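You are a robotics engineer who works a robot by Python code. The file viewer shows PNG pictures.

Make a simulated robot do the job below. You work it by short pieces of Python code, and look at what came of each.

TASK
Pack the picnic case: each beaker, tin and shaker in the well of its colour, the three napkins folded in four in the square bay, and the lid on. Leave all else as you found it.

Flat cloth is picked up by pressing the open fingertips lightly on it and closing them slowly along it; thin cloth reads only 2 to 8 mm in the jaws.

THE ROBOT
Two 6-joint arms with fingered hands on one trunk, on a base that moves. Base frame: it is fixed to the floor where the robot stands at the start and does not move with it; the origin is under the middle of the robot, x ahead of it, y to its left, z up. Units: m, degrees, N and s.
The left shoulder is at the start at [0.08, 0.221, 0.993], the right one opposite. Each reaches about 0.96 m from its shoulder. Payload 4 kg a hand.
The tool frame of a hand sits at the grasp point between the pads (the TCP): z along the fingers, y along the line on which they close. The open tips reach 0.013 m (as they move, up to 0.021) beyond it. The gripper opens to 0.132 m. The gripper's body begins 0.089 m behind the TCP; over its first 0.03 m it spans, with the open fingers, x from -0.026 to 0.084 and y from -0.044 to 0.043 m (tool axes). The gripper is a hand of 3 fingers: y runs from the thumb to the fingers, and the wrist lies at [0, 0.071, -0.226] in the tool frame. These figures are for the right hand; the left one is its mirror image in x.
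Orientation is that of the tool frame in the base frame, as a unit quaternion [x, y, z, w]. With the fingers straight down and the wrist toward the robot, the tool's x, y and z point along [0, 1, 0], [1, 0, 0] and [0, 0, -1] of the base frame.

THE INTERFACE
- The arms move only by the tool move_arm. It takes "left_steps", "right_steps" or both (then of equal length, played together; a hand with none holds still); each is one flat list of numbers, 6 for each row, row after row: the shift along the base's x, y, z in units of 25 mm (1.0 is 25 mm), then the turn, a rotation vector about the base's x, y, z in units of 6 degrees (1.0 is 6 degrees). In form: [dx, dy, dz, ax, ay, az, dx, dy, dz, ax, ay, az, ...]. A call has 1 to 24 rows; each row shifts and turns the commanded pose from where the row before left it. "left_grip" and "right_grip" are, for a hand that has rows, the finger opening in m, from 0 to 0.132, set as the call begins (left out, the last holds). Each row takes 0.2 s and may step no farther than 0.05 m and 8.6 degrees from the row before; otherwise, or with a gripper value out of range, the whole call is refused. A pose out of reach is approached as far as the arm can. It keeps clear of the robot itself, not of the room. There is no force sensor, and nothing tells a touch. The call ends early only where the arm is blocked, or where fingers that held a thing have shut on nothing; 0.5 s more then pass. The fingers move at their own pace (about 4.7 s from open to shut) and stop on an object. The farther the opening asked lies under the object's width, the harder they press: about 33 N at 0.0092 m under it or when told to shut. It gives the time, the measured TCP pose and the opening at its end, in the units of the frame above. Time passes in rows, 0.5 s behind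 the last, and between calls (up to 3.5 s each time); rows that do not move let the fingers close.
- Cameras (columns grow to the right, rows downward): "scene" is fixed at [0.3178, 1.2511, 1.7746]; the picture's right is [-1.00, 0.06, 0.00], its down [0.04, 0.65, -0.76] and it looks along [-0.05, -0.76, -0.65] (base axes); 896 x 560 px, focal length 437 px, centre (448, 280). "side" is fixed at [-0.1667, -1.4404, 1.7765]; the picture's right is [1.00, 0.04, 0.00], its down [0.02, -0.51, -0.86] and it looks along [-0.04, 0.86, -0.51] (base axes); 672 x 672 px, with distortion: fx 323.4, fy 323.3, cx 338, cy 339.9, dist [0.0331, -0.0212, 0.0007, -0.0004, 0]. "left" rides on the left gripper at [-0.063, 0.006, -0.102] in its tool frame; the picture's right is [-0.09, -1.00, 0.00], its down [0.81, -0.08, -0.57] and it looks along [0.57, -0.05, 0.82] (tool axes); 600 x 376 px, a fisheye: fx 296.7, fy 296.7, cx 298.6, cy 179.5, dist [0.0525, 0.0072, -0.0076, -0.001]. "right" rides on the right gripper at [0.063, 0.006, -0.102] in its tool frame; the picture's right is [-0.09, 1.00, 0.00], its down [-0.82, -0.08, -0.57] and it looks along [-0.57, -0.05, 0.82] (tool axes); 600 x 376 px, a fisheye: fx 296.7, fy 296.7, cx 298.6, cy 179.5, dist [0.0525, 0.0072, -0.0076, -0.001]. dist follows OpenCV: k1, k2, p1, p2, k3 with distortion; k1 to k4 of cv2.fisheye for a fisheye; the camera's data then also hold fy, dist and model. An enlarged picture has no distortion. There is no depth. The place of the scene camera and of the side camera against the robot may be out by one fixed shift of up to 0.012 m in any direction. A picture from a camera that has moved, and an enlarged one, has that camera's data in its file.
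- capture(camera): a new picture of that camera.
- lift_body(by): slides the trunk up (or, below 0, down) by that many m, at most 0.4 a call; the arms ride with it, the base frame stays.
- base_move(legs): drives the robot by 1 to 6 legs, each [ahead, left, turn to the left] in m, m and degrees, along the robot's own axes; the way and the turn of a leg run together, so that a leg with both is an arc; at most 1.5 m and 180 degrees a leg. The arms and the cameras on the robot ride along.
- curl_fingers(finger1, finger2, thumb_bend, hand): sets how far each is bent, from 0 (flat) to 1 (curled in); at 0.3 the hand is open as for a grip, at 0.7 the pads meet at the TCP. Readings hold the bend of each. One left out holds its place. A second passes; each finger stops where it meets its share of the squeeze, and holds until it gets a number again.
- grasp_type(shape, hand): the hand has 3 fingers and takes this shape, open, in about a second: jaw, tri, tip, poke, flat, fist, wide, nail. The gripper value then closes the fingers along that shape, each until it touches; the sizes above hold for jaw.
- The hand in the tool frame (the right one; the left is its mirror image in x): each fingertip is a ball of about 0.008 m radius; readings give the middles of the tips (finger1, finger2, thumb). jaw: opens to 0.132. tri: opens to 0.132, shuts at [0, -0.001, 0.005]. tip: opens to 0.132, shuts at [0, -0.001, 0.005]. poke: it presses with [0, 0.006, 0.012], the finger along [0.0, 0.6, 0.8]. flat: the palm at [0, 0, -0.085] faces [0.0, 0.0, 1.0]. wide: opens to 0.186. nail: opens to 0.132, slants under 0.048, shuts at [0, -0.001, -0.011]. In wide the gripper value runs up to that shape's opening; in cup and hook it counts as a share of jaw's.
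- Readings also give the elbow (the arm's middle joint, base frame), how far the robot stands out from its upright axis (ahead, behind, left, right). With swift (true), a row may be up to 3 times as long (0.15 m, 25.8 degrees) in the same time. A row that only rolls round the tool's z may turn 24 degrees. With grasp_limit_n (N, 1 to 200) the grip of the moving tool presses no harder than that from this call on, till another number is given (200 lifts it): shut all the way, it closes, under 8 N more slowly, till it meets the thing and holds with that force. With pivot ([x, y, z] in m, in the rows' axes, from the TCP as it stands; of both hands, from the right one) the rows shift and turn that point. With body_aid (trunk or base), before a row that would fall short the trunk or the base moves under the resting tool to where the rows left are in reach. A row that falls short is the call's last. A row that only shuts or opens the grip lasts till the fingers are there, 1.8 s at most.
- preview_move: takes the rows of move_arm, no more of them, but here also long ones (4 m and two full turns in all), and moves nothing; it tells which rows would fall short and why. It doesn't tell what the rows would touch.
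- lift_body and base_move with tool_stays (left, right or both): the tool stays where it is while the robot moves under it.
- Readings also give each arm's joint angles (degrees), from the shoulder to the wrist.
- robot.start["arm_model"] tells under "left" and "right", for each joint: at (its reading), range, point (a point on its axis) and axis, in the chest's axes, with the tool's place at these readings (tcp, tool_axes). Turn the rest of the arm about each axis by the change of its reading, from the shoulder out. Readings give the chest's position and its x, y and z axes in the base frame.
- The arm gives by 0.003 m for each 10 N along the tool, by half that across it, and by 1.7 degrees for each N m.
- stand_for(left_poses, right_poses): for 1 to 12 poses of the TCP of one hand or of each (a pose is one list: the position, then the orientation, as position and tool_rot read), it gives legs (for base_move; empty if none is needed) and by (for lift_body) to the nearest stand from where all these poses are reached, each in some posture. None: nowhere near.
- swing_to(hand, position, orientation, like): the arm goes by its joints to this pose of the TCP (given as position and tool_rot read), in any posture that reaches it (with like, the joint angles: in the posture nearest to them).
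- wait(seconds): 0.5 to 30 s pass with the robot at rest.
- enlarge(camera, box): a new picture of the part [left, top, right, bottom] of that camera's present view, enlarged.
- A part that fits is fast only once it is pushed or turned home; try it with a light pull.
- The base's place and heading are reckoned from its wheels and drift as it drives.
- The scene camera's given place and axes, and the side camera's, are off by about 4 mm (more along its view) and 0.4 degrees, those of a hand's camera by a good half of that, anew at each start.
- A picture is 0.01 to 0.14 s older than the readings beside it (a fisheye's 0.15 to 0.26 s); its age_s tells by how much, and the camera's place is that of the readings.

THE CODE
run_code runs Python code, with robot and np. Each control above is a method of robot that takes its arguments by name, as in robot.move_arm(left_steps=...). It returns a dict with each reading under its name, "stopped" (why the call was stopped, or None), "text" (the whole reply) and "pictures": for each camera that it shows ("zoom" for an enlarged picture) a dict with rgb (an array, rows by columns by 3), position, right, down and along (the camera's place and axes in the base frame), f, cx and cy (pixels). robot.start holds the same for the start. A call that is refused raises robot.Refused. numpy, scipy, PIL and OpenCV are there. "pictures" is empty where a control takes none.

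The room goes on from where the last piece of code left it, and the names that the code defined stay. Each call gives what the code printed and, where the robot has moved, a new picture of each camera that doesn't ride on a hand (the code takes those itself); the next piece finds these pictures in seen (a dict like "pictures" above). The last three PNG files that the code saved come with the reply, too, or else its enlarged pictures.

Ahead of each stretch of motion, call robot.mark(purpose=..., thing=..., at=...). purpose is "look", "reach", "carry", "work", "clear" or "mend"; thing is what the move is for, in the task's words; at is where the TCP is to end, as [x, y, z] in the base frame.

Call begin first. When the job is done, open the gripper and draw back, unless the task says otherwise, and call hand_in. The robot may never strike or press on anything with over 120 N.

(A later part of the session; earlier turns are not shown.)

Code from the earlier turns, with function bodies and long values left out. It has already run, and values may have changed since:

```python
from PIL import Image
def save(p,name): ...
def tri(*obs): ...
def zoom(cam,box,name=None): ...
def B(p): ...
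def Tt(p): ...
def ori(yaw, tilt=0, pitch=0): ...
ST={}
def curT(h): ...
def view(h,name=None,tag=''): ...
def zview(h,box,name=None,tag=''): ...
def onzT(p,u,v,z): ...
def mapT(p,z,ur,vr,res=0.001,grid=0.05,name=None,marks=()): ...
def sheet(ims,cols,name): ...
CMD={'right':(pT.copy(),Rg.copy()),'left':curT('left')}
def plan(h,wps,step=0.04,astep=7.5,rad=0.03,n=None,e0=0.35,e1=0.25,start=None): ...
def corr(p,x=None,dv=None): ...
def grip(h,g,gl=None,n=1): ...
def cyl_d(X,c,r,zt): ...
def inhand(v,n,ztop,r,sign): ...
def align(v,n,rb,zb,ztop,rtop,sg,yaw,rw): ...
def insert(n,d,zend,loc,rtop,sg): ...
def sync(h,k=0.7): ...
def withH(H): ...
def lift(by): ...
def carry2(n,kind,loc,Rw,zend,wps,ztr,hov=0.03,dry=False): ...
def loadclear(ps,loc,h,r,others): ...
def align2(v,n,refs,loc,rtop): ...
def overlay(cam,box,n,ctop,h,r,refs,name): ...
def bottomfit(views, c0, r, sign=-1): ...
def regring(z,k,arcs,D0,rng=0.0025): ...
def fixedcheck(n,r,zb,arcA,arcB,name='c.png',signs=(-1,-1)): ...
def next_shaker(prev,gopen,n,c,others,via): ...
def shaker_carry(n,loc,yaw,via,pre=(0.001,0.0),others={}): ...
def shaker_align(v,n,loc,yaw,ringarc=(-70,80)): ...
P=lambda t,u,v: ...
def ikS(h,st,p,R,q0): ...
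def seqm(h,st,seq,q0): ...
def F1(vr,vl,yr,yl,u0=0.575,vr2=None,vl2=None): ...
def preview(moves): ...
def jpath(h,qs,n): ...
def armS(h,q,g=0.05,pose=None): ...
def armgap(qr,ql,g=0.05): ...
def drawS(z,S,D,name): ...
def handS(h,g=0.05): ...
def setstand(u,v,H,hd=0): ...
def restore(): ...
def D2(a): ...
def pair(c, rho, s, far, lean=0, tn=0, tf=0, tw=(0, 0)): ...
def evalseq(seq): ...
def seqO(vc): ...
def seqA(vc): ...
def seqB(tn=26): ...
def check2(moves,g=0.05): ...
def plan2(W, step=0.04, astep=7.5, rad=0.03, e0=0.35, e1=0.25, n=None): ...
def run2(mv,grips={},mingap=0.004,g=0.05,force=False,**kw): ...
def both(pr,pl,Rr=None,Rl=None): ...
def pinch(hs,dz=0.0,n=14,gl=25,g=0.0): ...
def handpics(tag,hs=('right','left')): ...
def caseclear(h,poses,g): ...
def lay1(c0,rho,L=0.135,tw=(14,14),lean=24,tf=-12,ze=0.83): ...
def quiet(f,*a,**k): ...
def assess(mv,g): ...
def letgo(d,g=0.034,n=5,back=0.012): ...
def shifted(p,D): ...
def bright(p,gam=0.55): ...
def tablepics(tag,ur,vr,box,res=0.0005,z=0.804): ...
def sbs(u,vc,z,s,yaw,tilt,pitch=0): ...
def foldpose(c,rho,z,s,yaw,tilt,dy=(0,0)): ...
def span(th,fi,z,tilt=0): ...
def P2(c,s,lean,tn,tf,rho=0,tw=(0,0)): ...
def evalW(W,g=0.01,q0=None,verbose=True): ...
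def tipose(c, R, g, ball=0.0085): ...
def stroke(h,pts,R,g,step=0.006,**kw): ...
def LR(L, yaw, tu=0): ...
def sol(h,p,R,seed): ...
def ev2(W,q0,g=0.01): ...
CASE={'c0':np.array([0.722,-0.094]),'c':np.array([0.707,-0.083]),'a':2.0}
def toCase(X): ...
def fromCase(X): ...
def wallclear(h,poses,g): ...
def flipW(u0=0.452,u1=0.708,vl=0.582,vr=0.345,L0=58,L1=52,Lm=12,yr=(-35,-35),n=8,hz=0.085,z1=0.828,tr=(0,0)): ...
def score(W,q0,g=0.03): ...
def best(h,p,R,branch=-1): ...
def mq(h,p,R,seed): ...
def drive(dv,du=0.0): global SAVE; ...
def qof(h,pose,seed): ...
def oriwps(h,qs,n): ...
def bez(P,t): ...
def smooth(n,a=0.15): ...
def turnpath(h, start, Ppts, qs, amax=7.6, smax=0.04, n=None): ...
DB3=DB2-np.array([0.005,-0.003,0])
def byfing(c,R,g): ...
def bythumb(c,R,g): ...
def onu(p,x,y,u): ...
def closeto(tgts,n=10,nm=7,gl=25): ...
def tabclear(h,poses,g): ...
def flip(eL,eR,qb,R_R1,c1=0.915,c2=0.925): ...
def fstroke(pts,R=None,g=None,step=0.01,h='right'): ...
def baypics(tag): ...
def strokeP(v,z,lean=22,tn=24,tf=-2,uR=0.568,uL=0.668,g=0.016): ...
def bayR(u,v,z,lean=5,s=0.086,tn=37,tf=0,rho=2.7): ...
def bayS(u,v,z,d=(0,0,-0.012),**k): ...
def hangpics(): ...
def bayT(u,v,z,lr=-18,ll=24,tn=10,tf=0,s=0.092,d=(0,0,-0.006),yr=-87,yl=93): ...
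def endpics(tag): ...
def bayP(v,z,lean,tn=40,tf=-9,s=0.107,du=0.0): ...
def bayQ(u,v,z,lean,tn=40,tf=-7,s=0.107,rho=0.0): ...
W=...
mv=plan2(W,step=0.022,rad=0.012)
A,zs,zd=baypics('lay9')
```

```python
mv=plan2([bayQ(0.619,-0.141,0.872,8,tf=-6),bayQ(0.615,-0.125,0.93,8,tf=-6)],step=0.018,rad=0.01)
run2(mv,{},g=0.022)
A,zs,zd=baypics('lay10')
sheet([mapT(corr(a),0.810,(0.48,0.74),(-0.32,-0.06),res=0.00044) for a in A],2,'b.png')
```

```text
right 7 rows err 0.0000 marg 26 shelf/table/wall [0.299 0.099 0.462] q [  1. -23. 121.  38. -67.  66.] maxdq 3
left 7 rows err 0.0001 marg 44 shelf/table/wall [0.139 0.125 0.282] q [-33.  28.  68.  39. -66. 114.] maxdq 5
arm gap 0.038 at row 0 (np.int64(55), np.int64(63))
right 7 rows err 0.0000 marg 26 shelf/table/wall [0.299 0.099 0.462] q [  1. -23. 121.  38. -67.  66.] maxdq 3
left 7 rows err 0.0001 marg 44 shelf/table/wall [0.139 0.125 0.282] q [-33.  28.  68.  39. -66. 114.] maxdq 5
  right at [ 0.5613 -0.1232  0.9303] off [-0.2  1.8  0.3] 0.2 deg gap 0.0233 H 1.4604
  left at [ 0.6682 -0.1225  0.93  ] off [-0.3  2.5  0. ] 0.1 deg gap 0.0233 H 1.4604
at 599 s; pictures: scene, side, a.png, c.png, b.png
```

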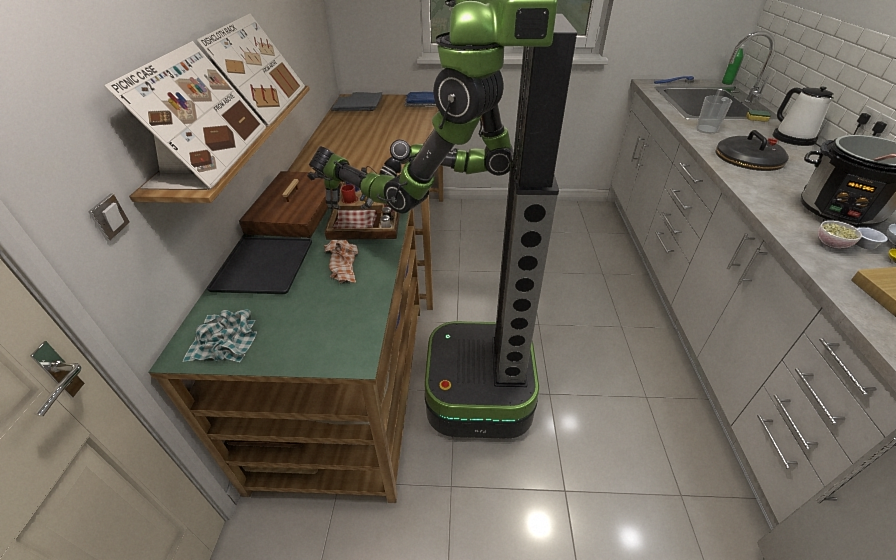

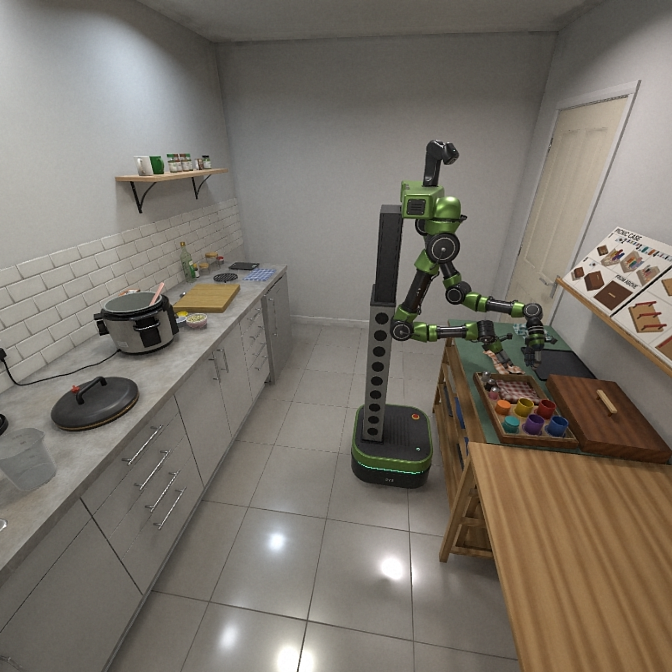

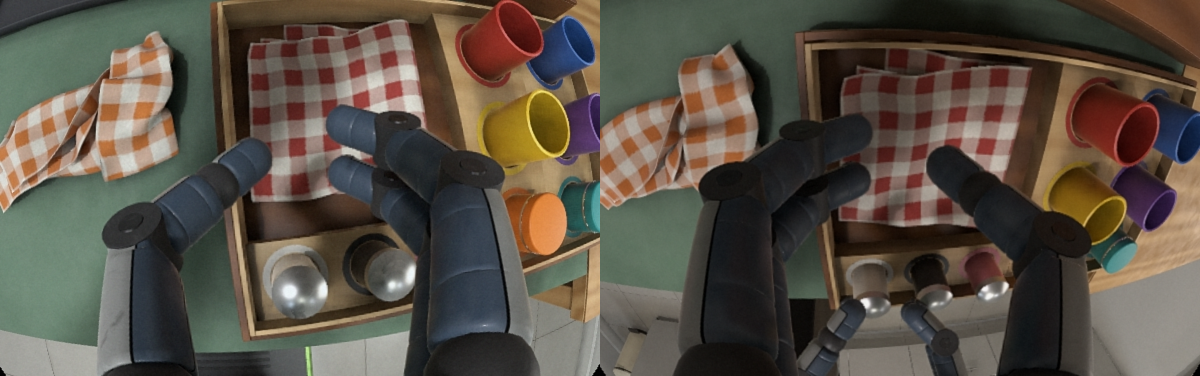

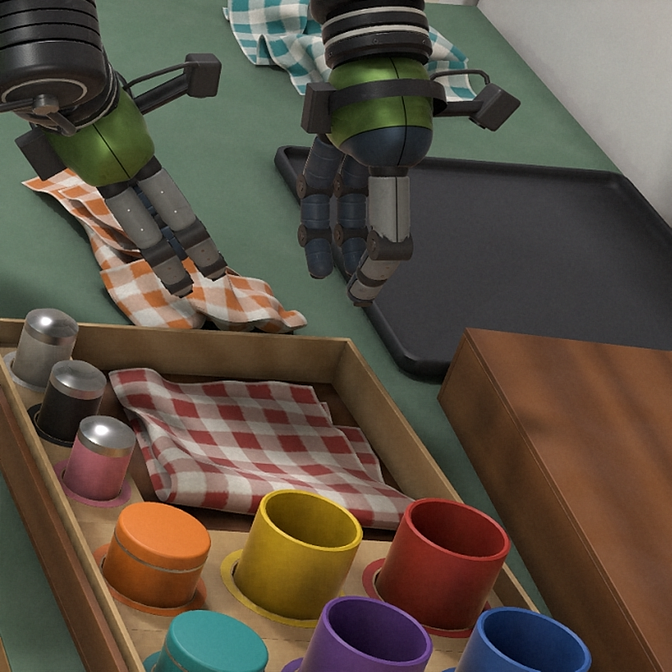

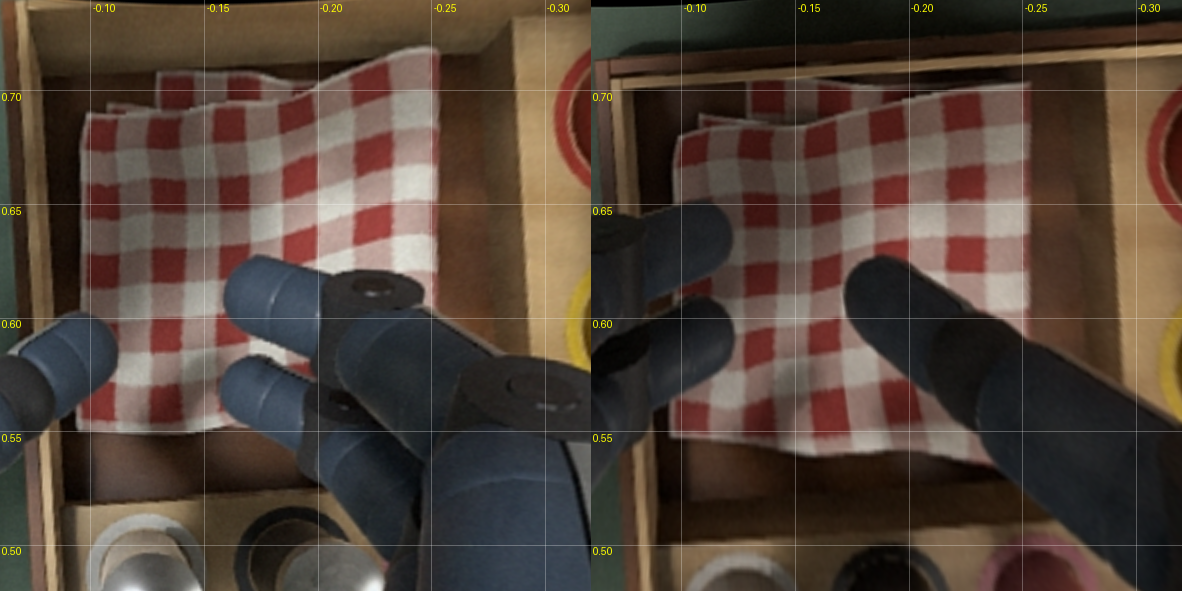

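```python
robot.mark(purpose='reach',thing='orange napkin',at=B(np.array([0.61,0.10,0.89])).tolist())
W=[{'right':(np.array([0.575,-0.03,0.93]),LR(4,-85,25)),'left':(np.array([0.67,0.08,0.94]),LR(12,95,4))},
   {'right':(np.array([0.595,0.095,0.895]),LR(0,-72,8)),'left':(np.array([0.63,0.31,0.91]),LR(18,105,0))}]
mv=plan2(W,step=0.04,rad=0.05)
run2(mv,{'right':0.03,'left':0.03},g=0.03)
A=[view(h,None,'or1') for h in ('right','left')]; sheet([Image.fromarray(a['rgb']) for a in A],2,'a.png')
zr=zview('right',[130,20,430,320],'b.png'); zs=zoom('scene',[318,255,372,290],'c.png')
```

```text
right 14 rows err 0.0000 marg 26 shelf/table/wall [0.202 0.166 0.365] q [-25.  10.  90.  36. -88.  98.] maxdq 5
left 14 rows err 0.0000 marg 13 shelf/table/wall [0.139 0.176 0.282] q [  21.   13.   83.   58. -102.   95.] maxdq 5
arm gap 0.036 at row 1 (np.int64(55), np.int64(63))
right 14 rows err 0.0000 marg 26 shelf/table/wall [0.202 0.166 0.365] q [-25.  10.  90.  36. -88.  98.] maxdq 5
left 14 rows err 0.0000 marg 13 shelf/table/wall [0.139 0.176 0.282] q [  21.   13.   83.   58. -102.   95.] maxdq 5
  right at [0.5951 0.0965 0.8946] off [ 0.1  1.5 -0.4] 0.1 deg gap 0.0308 H 1.4604
  left at [0.6295 0.3116 0.9103] off [-0.5  1.6  0.3] 0.2 deg gap 0.0308 H 1.4604
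at 604 s; pictures: scene, side, a.png, b.png, c.png
```

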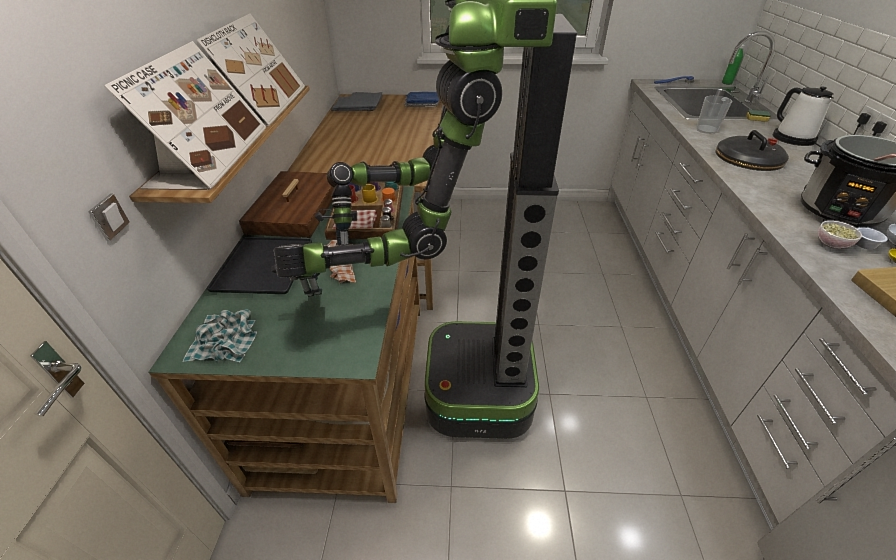

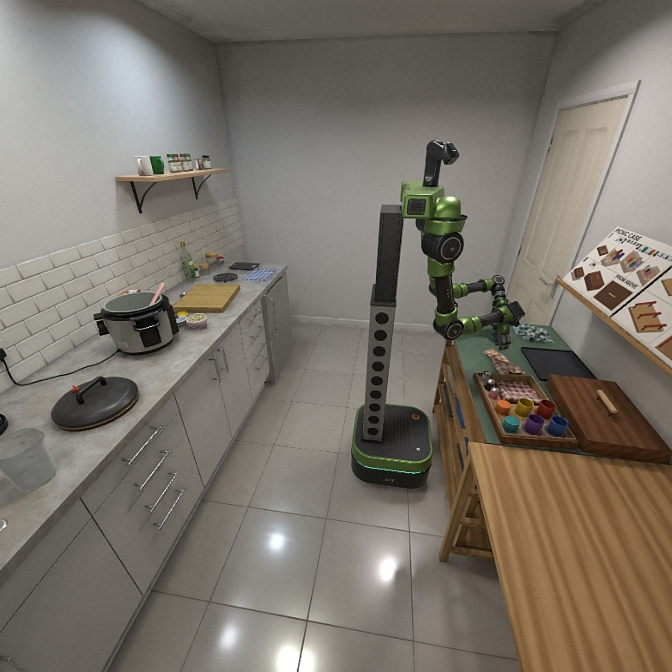

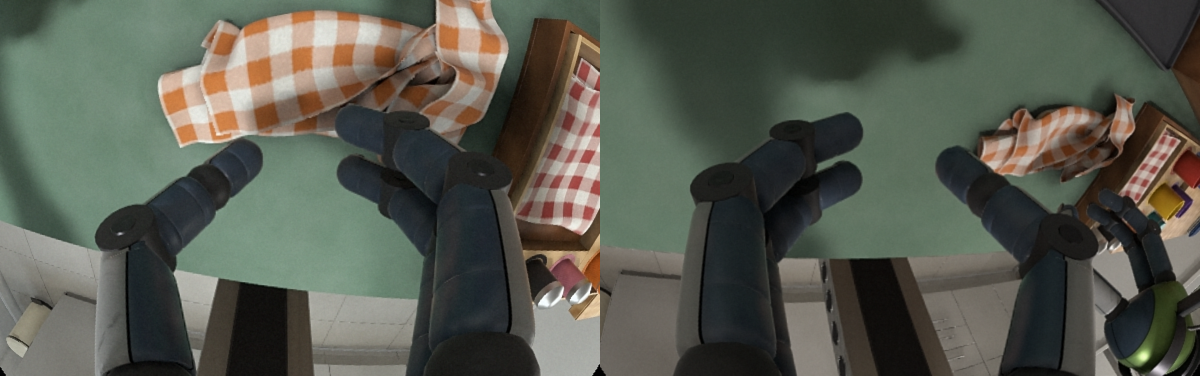

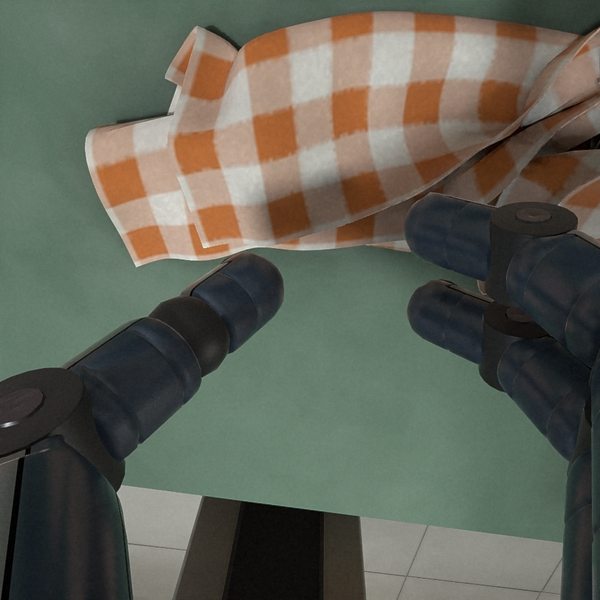

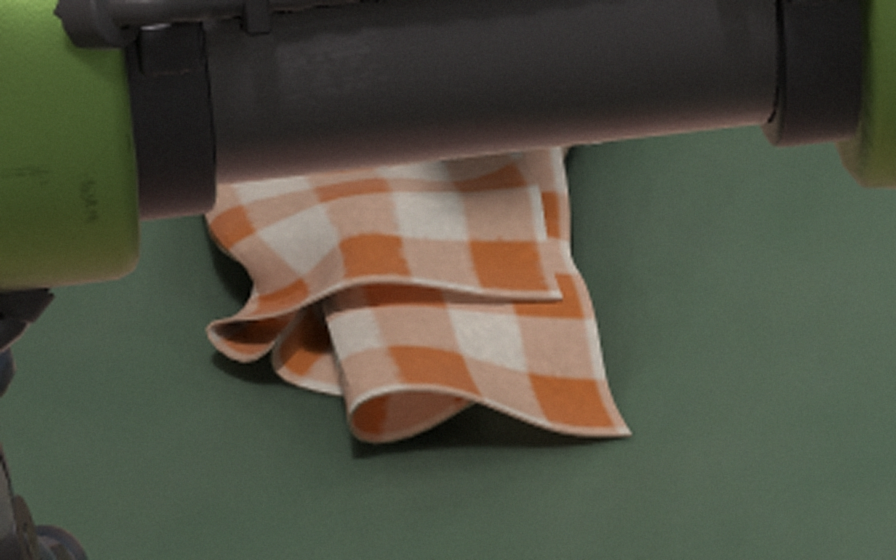

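```python
vr_=view('right',None,'o'); vl_=view('left',None,'o')
sheet([Image.fromarray(vr_['rgb']),Image.fromarray(vl_['rgb'])],2,'a.png')
zs_o=zoom('scene',[295,215,415,320],'b.png')
sc_=zoom('scene',[230,140,500,410],'c.png')
print(curT('right')[0],curT('left')[0])
```

```text
[0.5951 0.0965 0.8946] [0.6295 0.3116 0.9103]
at 604 s; pictures: a.png, b.png, c.png
```

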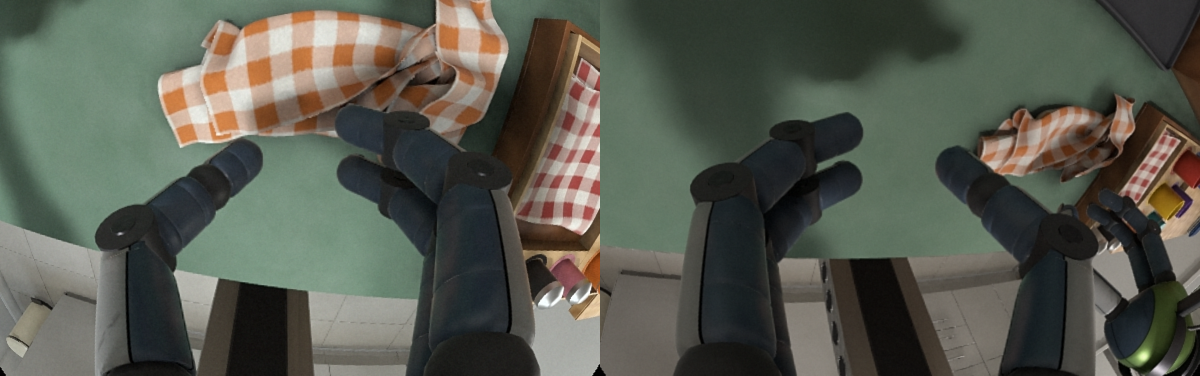

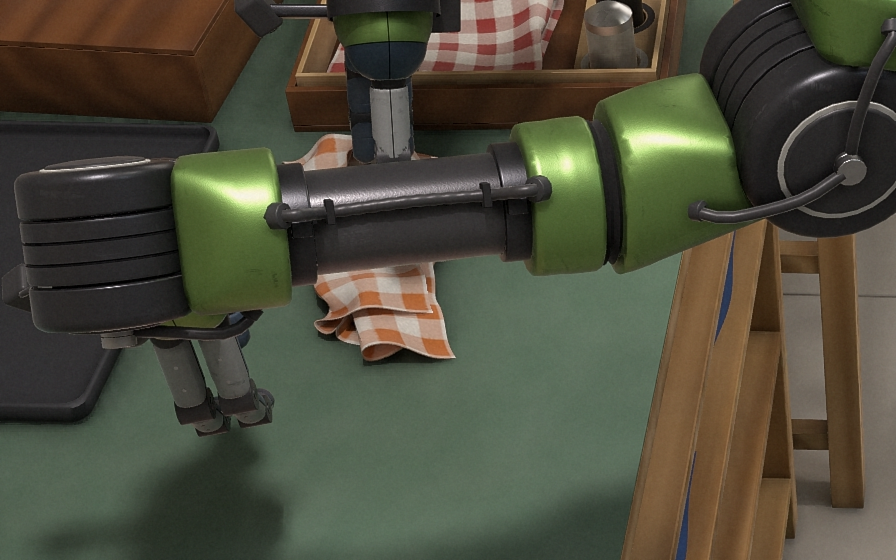

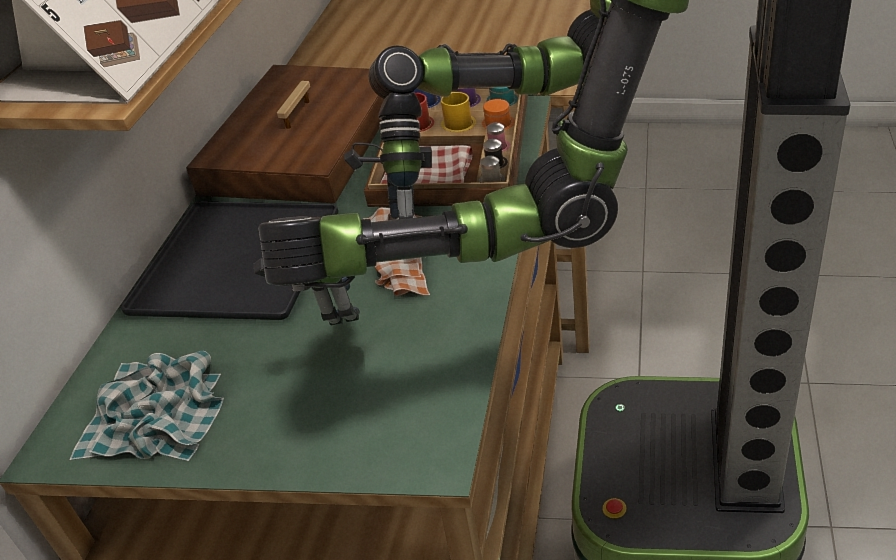

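```python
zr=zview('right',[140,10,290,160],'a.png','o')
zl=zview('left',[365,85,465,185],'c.png','o')
zs=zoom('scene',[330,258,366,290],'b.png')
print(zr['rgb'].shape,zl['rgb'].shape,zs['rgb'].shape)
```

```text
(600, 600, 3) (600, 600, 3) (560, 896, 3)
at 604 s; pictures: a.png, c.png, b.png
```

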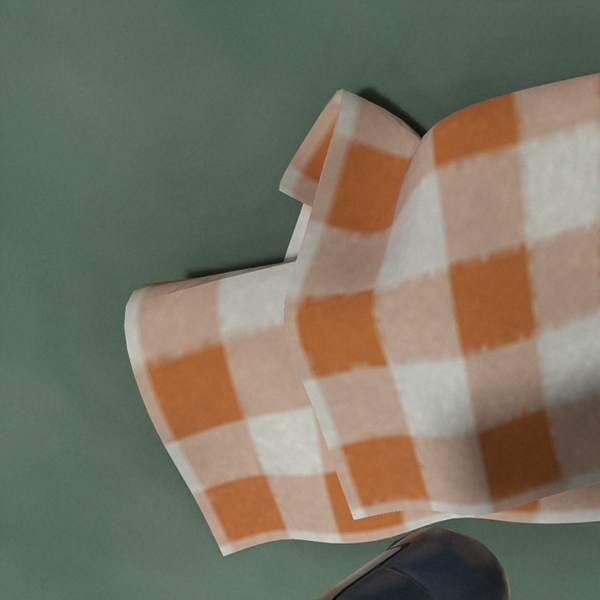

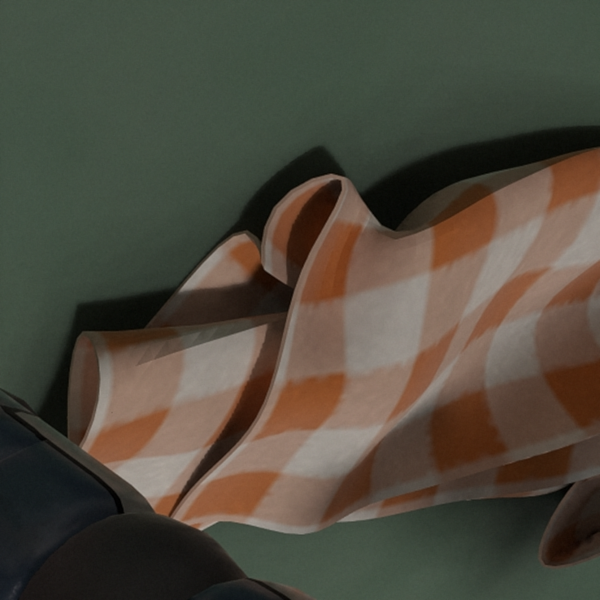

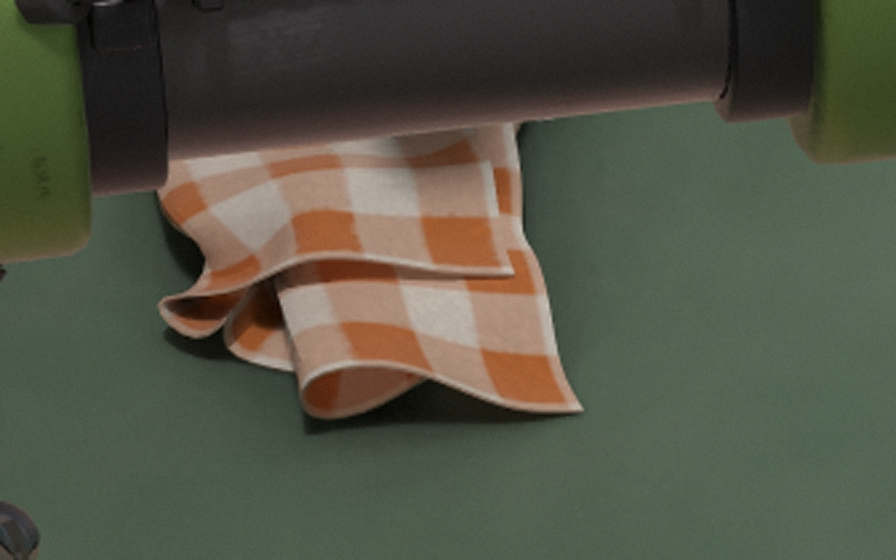

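```python
zrc=corr(zr); zsc=shifted(zs,DB3); zlc=corr(zl)
for nm,a,b in (('C1',(354,519),(514,274)),('C2',(223,555),(583,409)),('loop1',(340,91),(161,304)),('loop2',(128,300),(302,392))):
    X,res=tri((zrc,*a),(zsc,*b)); print(nm,Tt(X).round(4),res,'| onz',onzT(zrc,*a,0.803).round(4),onzT(zsc,*b,0.803).round(4))
X,res=tri((zrc,340,91),(zlc,335,176)); print('loop1 rl',Tt(X).round(4),res)
X,res=tri((zrc,128,295),(zlc,84,332)); print('loop2 rl',Tt(X).round(4),res)
m=mapT(corr(vr_),0.806,(0.50,0.74),(-0.10,0.22),res=0.0004,name='a.png')
```

```text
C1 [0.5692 0.1441 0.8156] [0.0017, 0.0017] | onz [0.5659 0.1471 0.803 ] [0.5728 0.128  0.803 ]
C2 [0.5504 0.1732 0.8033] [0.0018, 0.0018] | onz [0.552 0.174 0.803] [0.5491 0.1715 0.803 ]
loop1 [0.6433 0.1537 0.8136] [0.0016, 0.0016] | onz [0.6449 0.1566 0.803 ] [0.6466 0.141  0.803 ]
loop2 [0.6038 0.1865 0.8186] [0.0008, 0.0008] | onz [0.6013 0.1932 0.803 ] [0.6097 0.1685 0.803 ]
loop1 rl [0.6435 0.1549 0.8119] [0.0013, 0.0013]
loop2 rl [0.6049 0.1887 0.8137] [0.0005, 0.0005]
at 604 s; pictures: a.png
```

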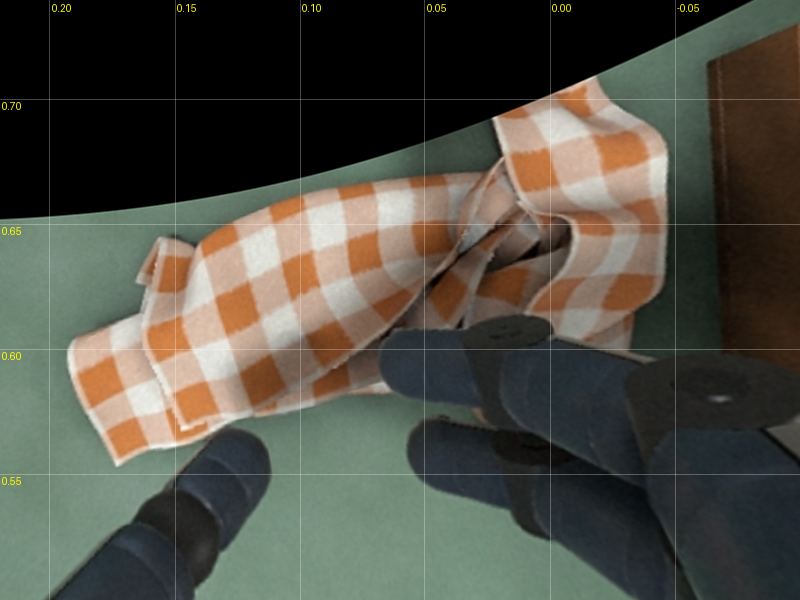

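```python
SAVE={k:ST[k] for k in ('chest position','chest axes')}
R1=ori(-71,0,-2.0)
th=np.array([0.589,0.1405,0.0]); es=D2(-71)
c1=th+es*(0.014+0.0085); print(c1)
for z in (0.84,0.818):
    print(mq('right',[c1[0],c1[1],z],R1,ST['right_joint angles']))
print(R1@np.array([0,-0.0225,0.004]),R1@np.array([0.012,0.022,0.005]))
print(ST['right_fingertips'],ST['right_finger_gap'])
q0={h:np.array(ST[h+'_joint angles']) for h in CMD}
W=[{'right':(np.array([c1[0],c1[1],0.818]),R1),'left':CMD['left']},
   {'right':(np.array([0.57,0.03,0.92]),LR(-10,-80,8)),'left':(np.array([0.58,0.2,0.89]),LR(5,105,0))},
   {'right':(np.array([0.57,0.03,0.92]),LR(-10,-80,8)),'left':(np.array([0.575,0.155,0.814]),LR(0,105,0))},
   {'right':(np.array([0.54,0.04,0.98]),LR(-5,-85,15)),'left':(np.array([0.60,0.2,0.94]),LR(10,60,10))},
   {'right':(np.array([0.52,0.07,1.02]),LR(0,-90,20)),'left':(np.array([0.66,0.22,1.0]),LR(15,10,25))},
   {'right':(np.array([0.50,0.12,1.05]),LR(0,-90,25)),'left':(np.array([0.71,0.2,1.04]),LR(20,-40,25))},
   {'right':(np.array([0.49,0.17,1.07]),LR(0,-90,25)),'left':(np.array([0.735,0.17,1.07]),LR(25,-90,15))}]
q=ev2(W,q0)
```

```text
[0.5963 0.1192 0.    ]
(31, array([-27.0773,  17.1797,   0.    ,  71.5218,  37.8177, -83.7602,  95.8853]))
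(34, array([-27.0788,  17.8466,   0.    ,  66.8458,  38.1565, -80.5988,  93.3962]))
[-0.0073  0.0211 -0.0048] [ 0.0186 -0.017  -0.0042]
[[0.0113, 0.0229, 0.0045], [-0.0118, 0.0231, 0.0049], [-0.0004, -0.0242, 0.0039]] 0.0308
r e0.000 m34 [-27, 18, 67, 38, -81, 93] c[0.17, 0.09, 0.35] l e0.000 m13 [21, 13, 84, 58, -102, 96] c[0.21, 0.18, 0.32] gap 0.114 46 37
r e0.000 m25 [-13, 0, 104, 48, -89, 96] c[0.24, 0.19, 0.39] l e0.000 m26 [1, 0, 100, 44, -89, 107] c[0.23, 0.16, 0.37] gap 0.083 38 39
r e0.000 m25 [-13, 0, 104, 48, -89, 96] c[0.24, 0.19, 0.39] l e0.000 m40 [-8, 0, 89, 38, -74, 107] c[0.26, 0.09, 0.37] gap 0.041 37 46
r e0.000 m26 [-20, -6, 121, 37, -87, 108] c[0.25, 0.25, 0.43] l e0.000 m0 [3, 6, 101, 48, -115, 71] c[0.19, 0.21, 0.37] gap 0.083 37 39
r e0.000 m18 [-32, -6, 128, 24, -84, 121] c[0.28, 0.29, 0.46] l e0.105 m0 [2, 14, 104, 27, -115, 20] c[0.16, 0.25, 0.34] gap 0.125 55 56
r e0.000 m16 [-44, -4, 130, 14, -82, 129] c[0.31, 0.28, 0.49] l e0.097 m0 [-5, 22, 101, -5, -115, -34] c[0.11, 0.25, 0.3] gap 0.040 45 71
r e0.000 m19 [-51, 2, 128, 9, -84, 135] c[0.32, 0.27, 0.5] l e0.000 m1 [-9, 26, 98, -19, -113, -82] c[0.1, 0.27, 0.29] gap -0.030 45 81
at 604 s; pictures: none, as the robot has not moved
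```

```python
for H in (1.46,1.52):
    setstand(0.104,0.052,H,0.6)
    for yaw,p in ((60,[0.61,0.2,0.87]),(20,[0.65,0.22,0.89]),(-20,[0.69,0.21,0.9]),(-55,[0.72,0.19,0.92]),(-90,[0.735,0.17,0.95])):
        row=[]
        for L in (0,20,40):
            for tu in (0,20,40):
                m,q=mq('left',p,LR(L,yaw,tu),[0,10,0,95,10,-90,yaw]); row.append(m)
        print(H,yaw,row)
restore()
```

```text
1.46 60 [3, 17, 37, 0, 14, 32, -1, 9, 25]
1.46 20 [-1, -1, 18, -1, -1, 17, -1, -1, 15]
1.46 -20 [-1, -1, 14, -1, -1, 17, -1, 1, 19]
1.46 -55 [-1, 3, 18, -1, 7, 23, 3, 11, 28]
1.46 -90 [8, 17, 30, 10, 20, 35, 15, 25, 41]
1.52 60 [11, 25, 46, 7, 20, 38, 3, 13, 27]
1.52 20 [-1, 7, 27, -1, 7, 26, -1, 5, 22]
1.52 -20 [0, 6, 23, 2, 8, 27, -1, 11, 28]
1.52 -55 [7, 12, 27, 10, 17, 33, 16, 21, 38]
1.52 -90 [16, 24, 36, 20, 29, 43, 25, 35, 50]
at 604 s; pictures: none, as the robot has not moved
```

```python
W=[{'right':(np.array([c1[0],c1[1],0.818]),R1),'left':CMD['left']},
   {'right':(np.array([0.57,0.03,0.92]),LR(-10,-80,8)),'left':(np.array([0.58,0.2,0.89]),LR(5,105,0))},
   {'right':(np.array([0.57,0.03,0.92]),LR(-10,-80,8)),'left':(np.array([0.575,0.155,0.814]),LR(0,105,0))},
   {'right':(np.array([0.55,0.04,0.93]),LR(-12,-85,10)),'left':(np.array([0.59,0.19,0.87]),LR(8,75,22))},
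   {'right':(np.array([0.53,0.06,0.95]),LR(-14,-90,12)),'left':(np.array([0.64,0.21,0.90]),LR(20,20,42))},
   {'right':(np.array([0.51,0.10,0.96]),LR(-16,-90,14)),'left':(np.array([0.69,0.20,0.93]),LR(30,-35,38))},
   {'right':(np.array([0.48,0.15,0.98]),LR(-18,-90,14)),'left':(np.array([0.725,0.15,0.98]),LR(40,-90,15))}]
q=ev2(W,q0)
print('hang H=1.588'); setstand(0.104,0.052,1.588,0.6)
q=ev2([{'right':(np.array([0.48,0.15,1.108]),LR(-18,-90,14)),'left':(np.array([0.725,0.15,1.108]),LR(40,-90,15))}],q)
for vb,H in ((0.50,1.46),(0.571,1.48)):
    print('stand',vb,H); setstand(0.115,vb,H,0.6)
    q2=ev2([{'right':(np.array([0.47,v,z]),LR(-15,-90,tu)),'left':(np.array([0.72,v,z]),LR(L,-90,tl))} for v,z,L,tu,tl in ((0.42,0.98,40,14,15),(0.5,0.90,38,8,10),(0.565,0.82,35,0,5))],q)
restore()
```

```text
r e0.000 m34 [-27, 18, 67, 38, -81, 93] c[0.17, 0.09, 0.35] l e0.000 m13 [21, 13, 84, 58, -102, 96] c[0.21, 0.18, 0.32] gap 0.114 46 37
r e0.000 m25 [-13, 0, 104, 48, -89, 96] c[0.24, 0.19, 0.39] l e0.000 m26 [1, 0, 100, 44, -89, 107] c[0.23, 0.16, 0.37] gap 0.083 38 39
r e0.000 m25 [-13, 0, 104, 48, -89, 96] c[0.24, 0.19, 0.39] l e0.000 m40 [-8, 0, 89, 38, -74, 107] c[0.26, 0.09, 0.37] gap 0.041 37 46
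r e0.000 m31 [-15, -5, 110, 48, -83, 101] c[0.25, 0.2, 0.41] l e0.000 m27 [2, -6, 101, 47, -87, 67] c[0.27, 0.13, 0.4] gap 0.072 34 39
r e0.000 m31 [-19, -9, 116, 47, -77, 108] c[0.27, 0.22, 0.44] l e0.000 m19 [4, -3, 101, 33, -95, 15] c[0.26, 0.14, 0.42] gap 0.084 39 56
r e0.000 m28 [-26, -11, 118, 44, -69, 112] c[0.29, 0.22, 0.46] l e0.000 m14 [-1, 6, 98, 8, -100, -24] c[0.2, 0.17, 0.37] gap 0.074 38 56
r e0.000 m26 [-36, -11, 121, 39, -64, 121] c[0.31, 0.24, 0.49] l e0.000 m17 [-5, 18, 91, -2, -98, -76] c[0.12, 0.22, 0.3] gap 0.049 42 71
hang H=1.588
r e0.000 m26 [-37, -11, 121, 38, -64, 122] c[0.3, 0.37, 0.49] l e0.000 m17 [-5, 18, 91, -2, -98, -76] c[0.11, 0.35, 0.3] gap 0.048 43 71
stand 0.5 1.46
r e0.000 m15 [-3, -24, 132, 53, -87, 98] c[0.33, 0.24, 0.5] l e0.000 m18 [-25, 23, 84, -6, -97, -57] c[0.2, 0.22, 0.3] gap 0.110 41 72
r e0.000 m31 [-21, -19, 116, 50, -71, 104] c[0.36, 0.17, 0.49] l e0.000 m25 [-17, 20, 75, -4, -89, -68] c[0.25, 0.15, 0.29] gap 0.097 46 72
r e0.000 m51 [-29, -9, 94, 53, -63, 104] c[0.34, 0.09, 0.47] l e0.000 m36 [-10, 23, 58, -6, -79, -76] c[0.31, 0.09, 0.27] gap 0.094 55 57
stand 0.571 1.48
r e0.000 m15 [15, -23, 128, 58, -99, 86] c[0.33, 0.24, 0.5] l e0.000 m23 [-32, 28, 73, -7, -91, -50] c[0.21, 0.22, 0.3] gap 0.111 55 58
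r e0.000 m32 [-5, -21, 114, 54, -81, 91] c[0.36, 0.17, 0.49] l e0.000 m30 [-24, 25, 65, -5, -84, -60] c[0.25, 0.15, 0.29] gap 0.104 55 57
r e0.000 m44 [-17, -13, 94, 56, -71, 93] c[0.34, 0.09, 0.47] l e0.000 m41 [-18, 28, 47, -6, -73, -68] c[0.31, 0.09, 0.27] gap 0.094 55 57
at 604 s; pictures: none, as the robot has not moved
```

```python
tgt=np.array([c1[0],c1[1],0.8185])
robot.mark(purpose='reach',thing='orange napkin, top corner',at=B(tgt).tolist())
mv={'right':plan('right',[(tgt+[0,0,0.03],R1),(tgt,R1)],step=0.025,rad=0.015)}
run2(mv,{'right':0.027},g=0.03)
print(ST['right_fingertips'])
a=view('right',None,'o1'); z=zview('right',[190,40,410,260],'b.png','o1'); save(a,'a.png')
zs=zoom('scene',[318,245,378,295],'c.png')
```

```text
right 6 rows err 0.0000 marg 28 shelf/table/wall [0.164 0.09  0.349] q [-27.  18.  67.  38. -81.  93.] maxdq 8
arm gap 0.109 at row 3 (np.int64(46), np.int64(38))
right 6 rows err 0.0000 marg 28 shelf/table/wall [0.164 0.09  0.349] q [-27.  18.  67.  38. -81.  93.] maxdq 8
  right at [0.5971 0.1206 0.819 ] off [0.7 1.3 0.5] 0.2 deg gap 0.026 H 1.4604
[[0.0123, 0.0214, 0.005], [-0.0122, 0.0203, 0.0053], [-0.0003, -0.0226, 0.0043]]
at 606 s; pictures: scene, side, b.png, a.png, c.png
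```

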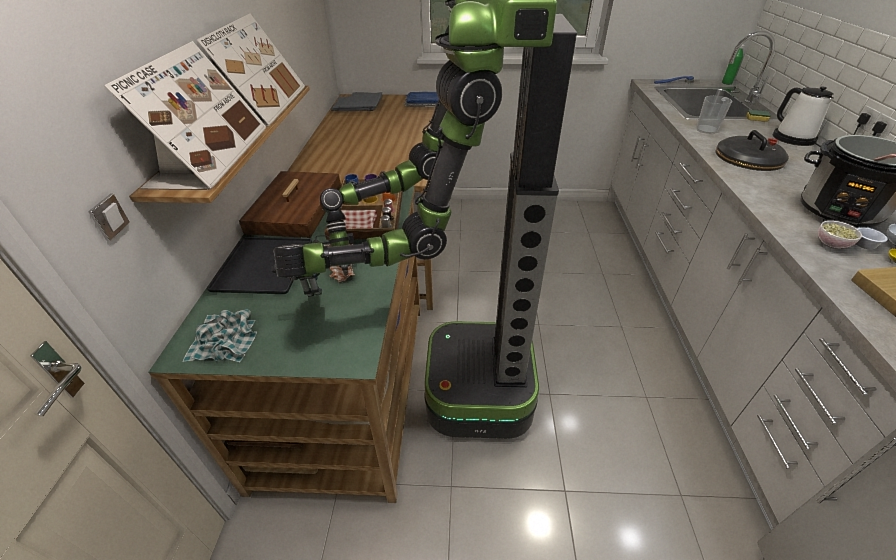

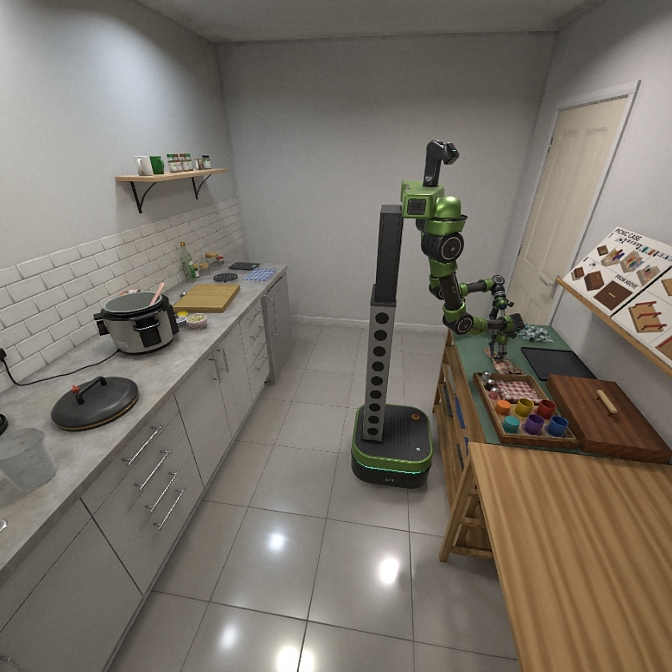

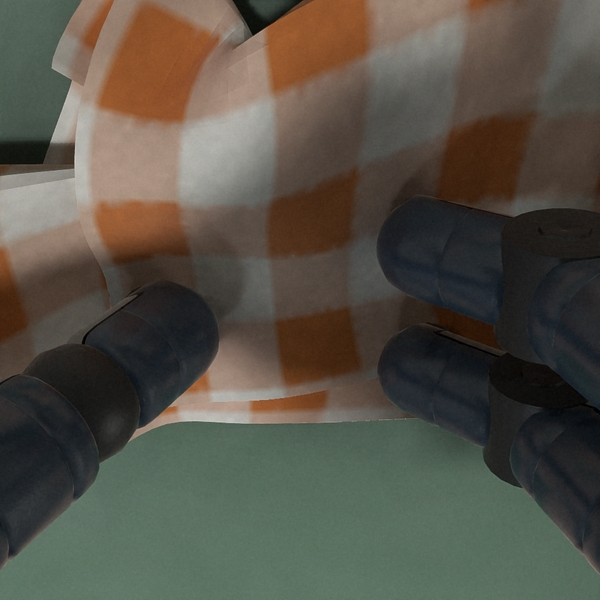

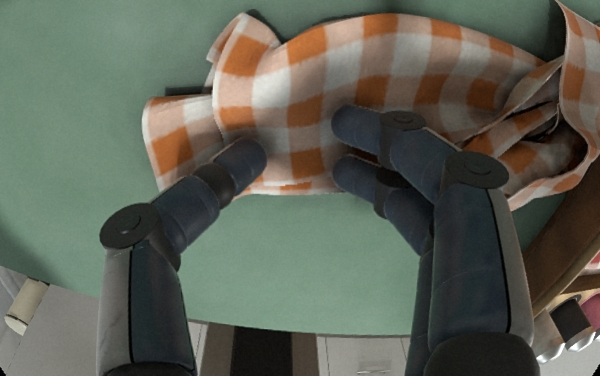

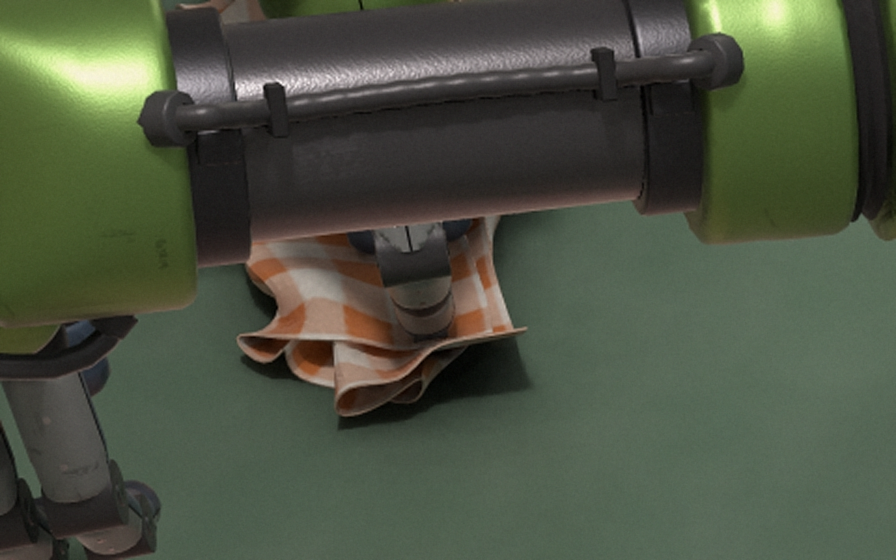

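```python
robot.mark(purpose='reach',thing='orange napkin, top corner',at=B(CMD['right'][0]+[0,0,-0.0015]).tolist())
pinch(['right'],dz=-0.0015,n=9)
a=view('right',None,'o2'); z=zview('right',[190,40,410,260],'b.png','o2'); save(a,'a.png')
zs=zoom('scene',[318,245,378,295],'c.png')
```

```text
right gap 0.0 [[0.0124, 0.0043, 0.0053], [-0.012, 0.0029, 0.005], [0.0, -0.0053, 0.0041]] [0.5971 0.1209 0.8184] off [0.8 1.7 1.4]
at 608 s; pictures: scene, side, b.png, a.png, c.png
```

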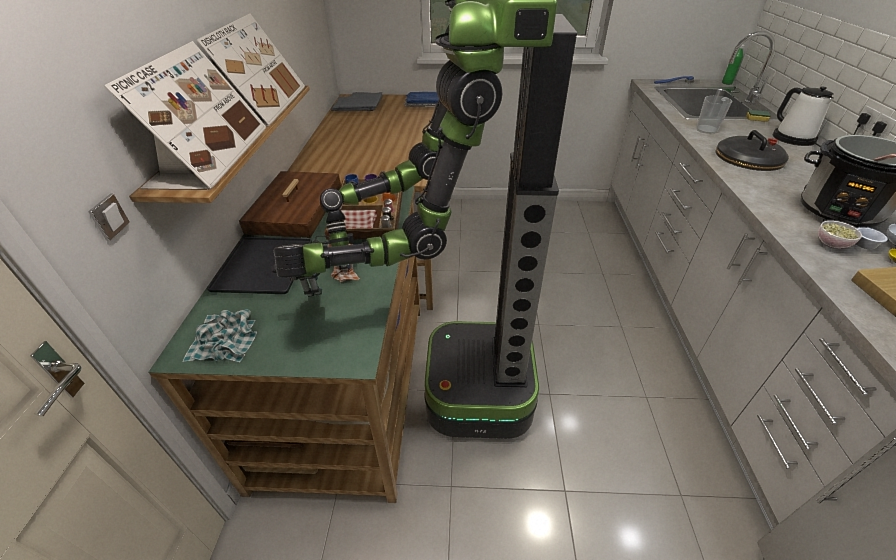

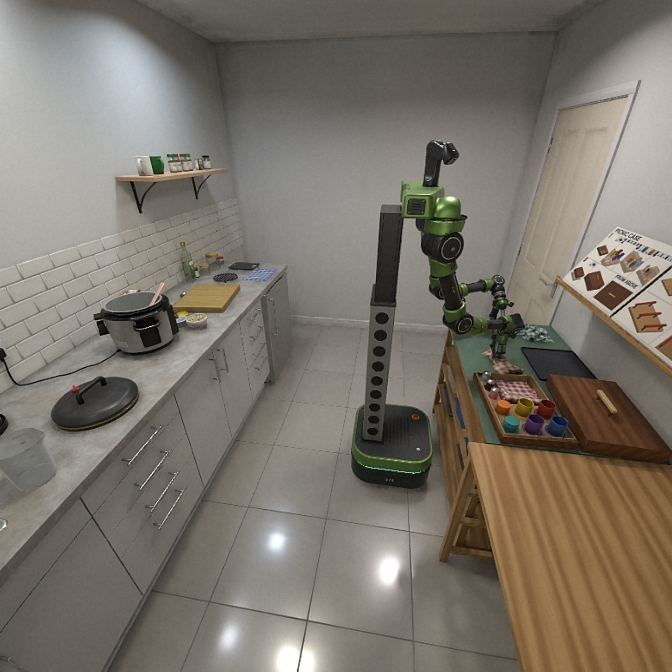

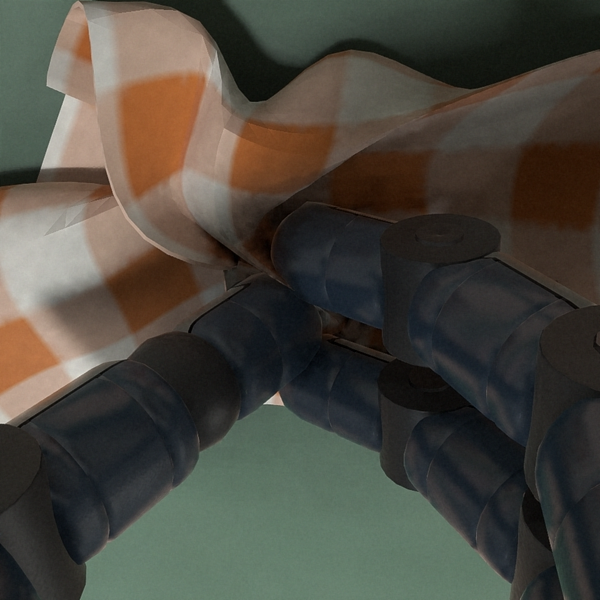

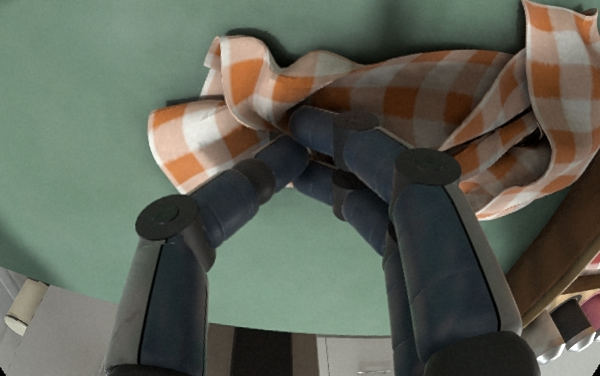

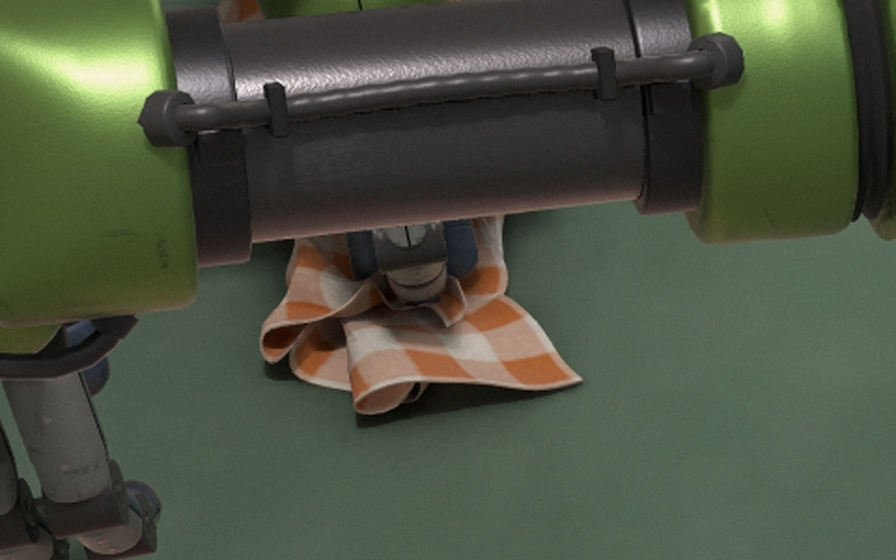

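```python
tgt=CMD['right'][0]+[-0.002,-0.012,0.04]
robot.mark(purpose='carry',thing='orange napkin, top corner',at=B(tgt).tolist())
run2({'right':plan('right',[(tgt,ori(-73,0,0))],step=0.02)},{},g=0.01)
print(ST['right_fingertips'])
a=view('right',None,'o3'); z=zview('right',[190,40,410,260],'b.png','o3'); l=view('left',None,'o3'); sheet([Image.fromarray(a['rgb']),Image.fromarray(l['rgb'])],2,'a.png')
zs=zoom('scene',[318,245,378,295],'c.png')
```

```text
right 5 rows err 0.0001 marg 29 shelf/table/wall [0.166 0.096 0.35 ] q [-25.  15.  77.  40. -86.  98.] maxdq 3
arm gap 0.118 at row 0 (np.int64(46), np.int64(38))
right 5 rows err 0.0001 marg 29 shelf/table/wall [0.166 0.096 0.35 ] q [-25.  15.  77.  40. -86.  98.] maxdq 3
  right at [0.5946 0.108  0.8568] off [ 0.2  0.8 -0.2] 0.4 deg gap 0.0 H 1.4604
[[0.0124, 0.0043, 0.0053], [-0.012, 0.0029, 0.005], [0.0, -0.0053, 0.0041]]
at 609 s; pictures: scene, side, b.png, a.png, c.png
```

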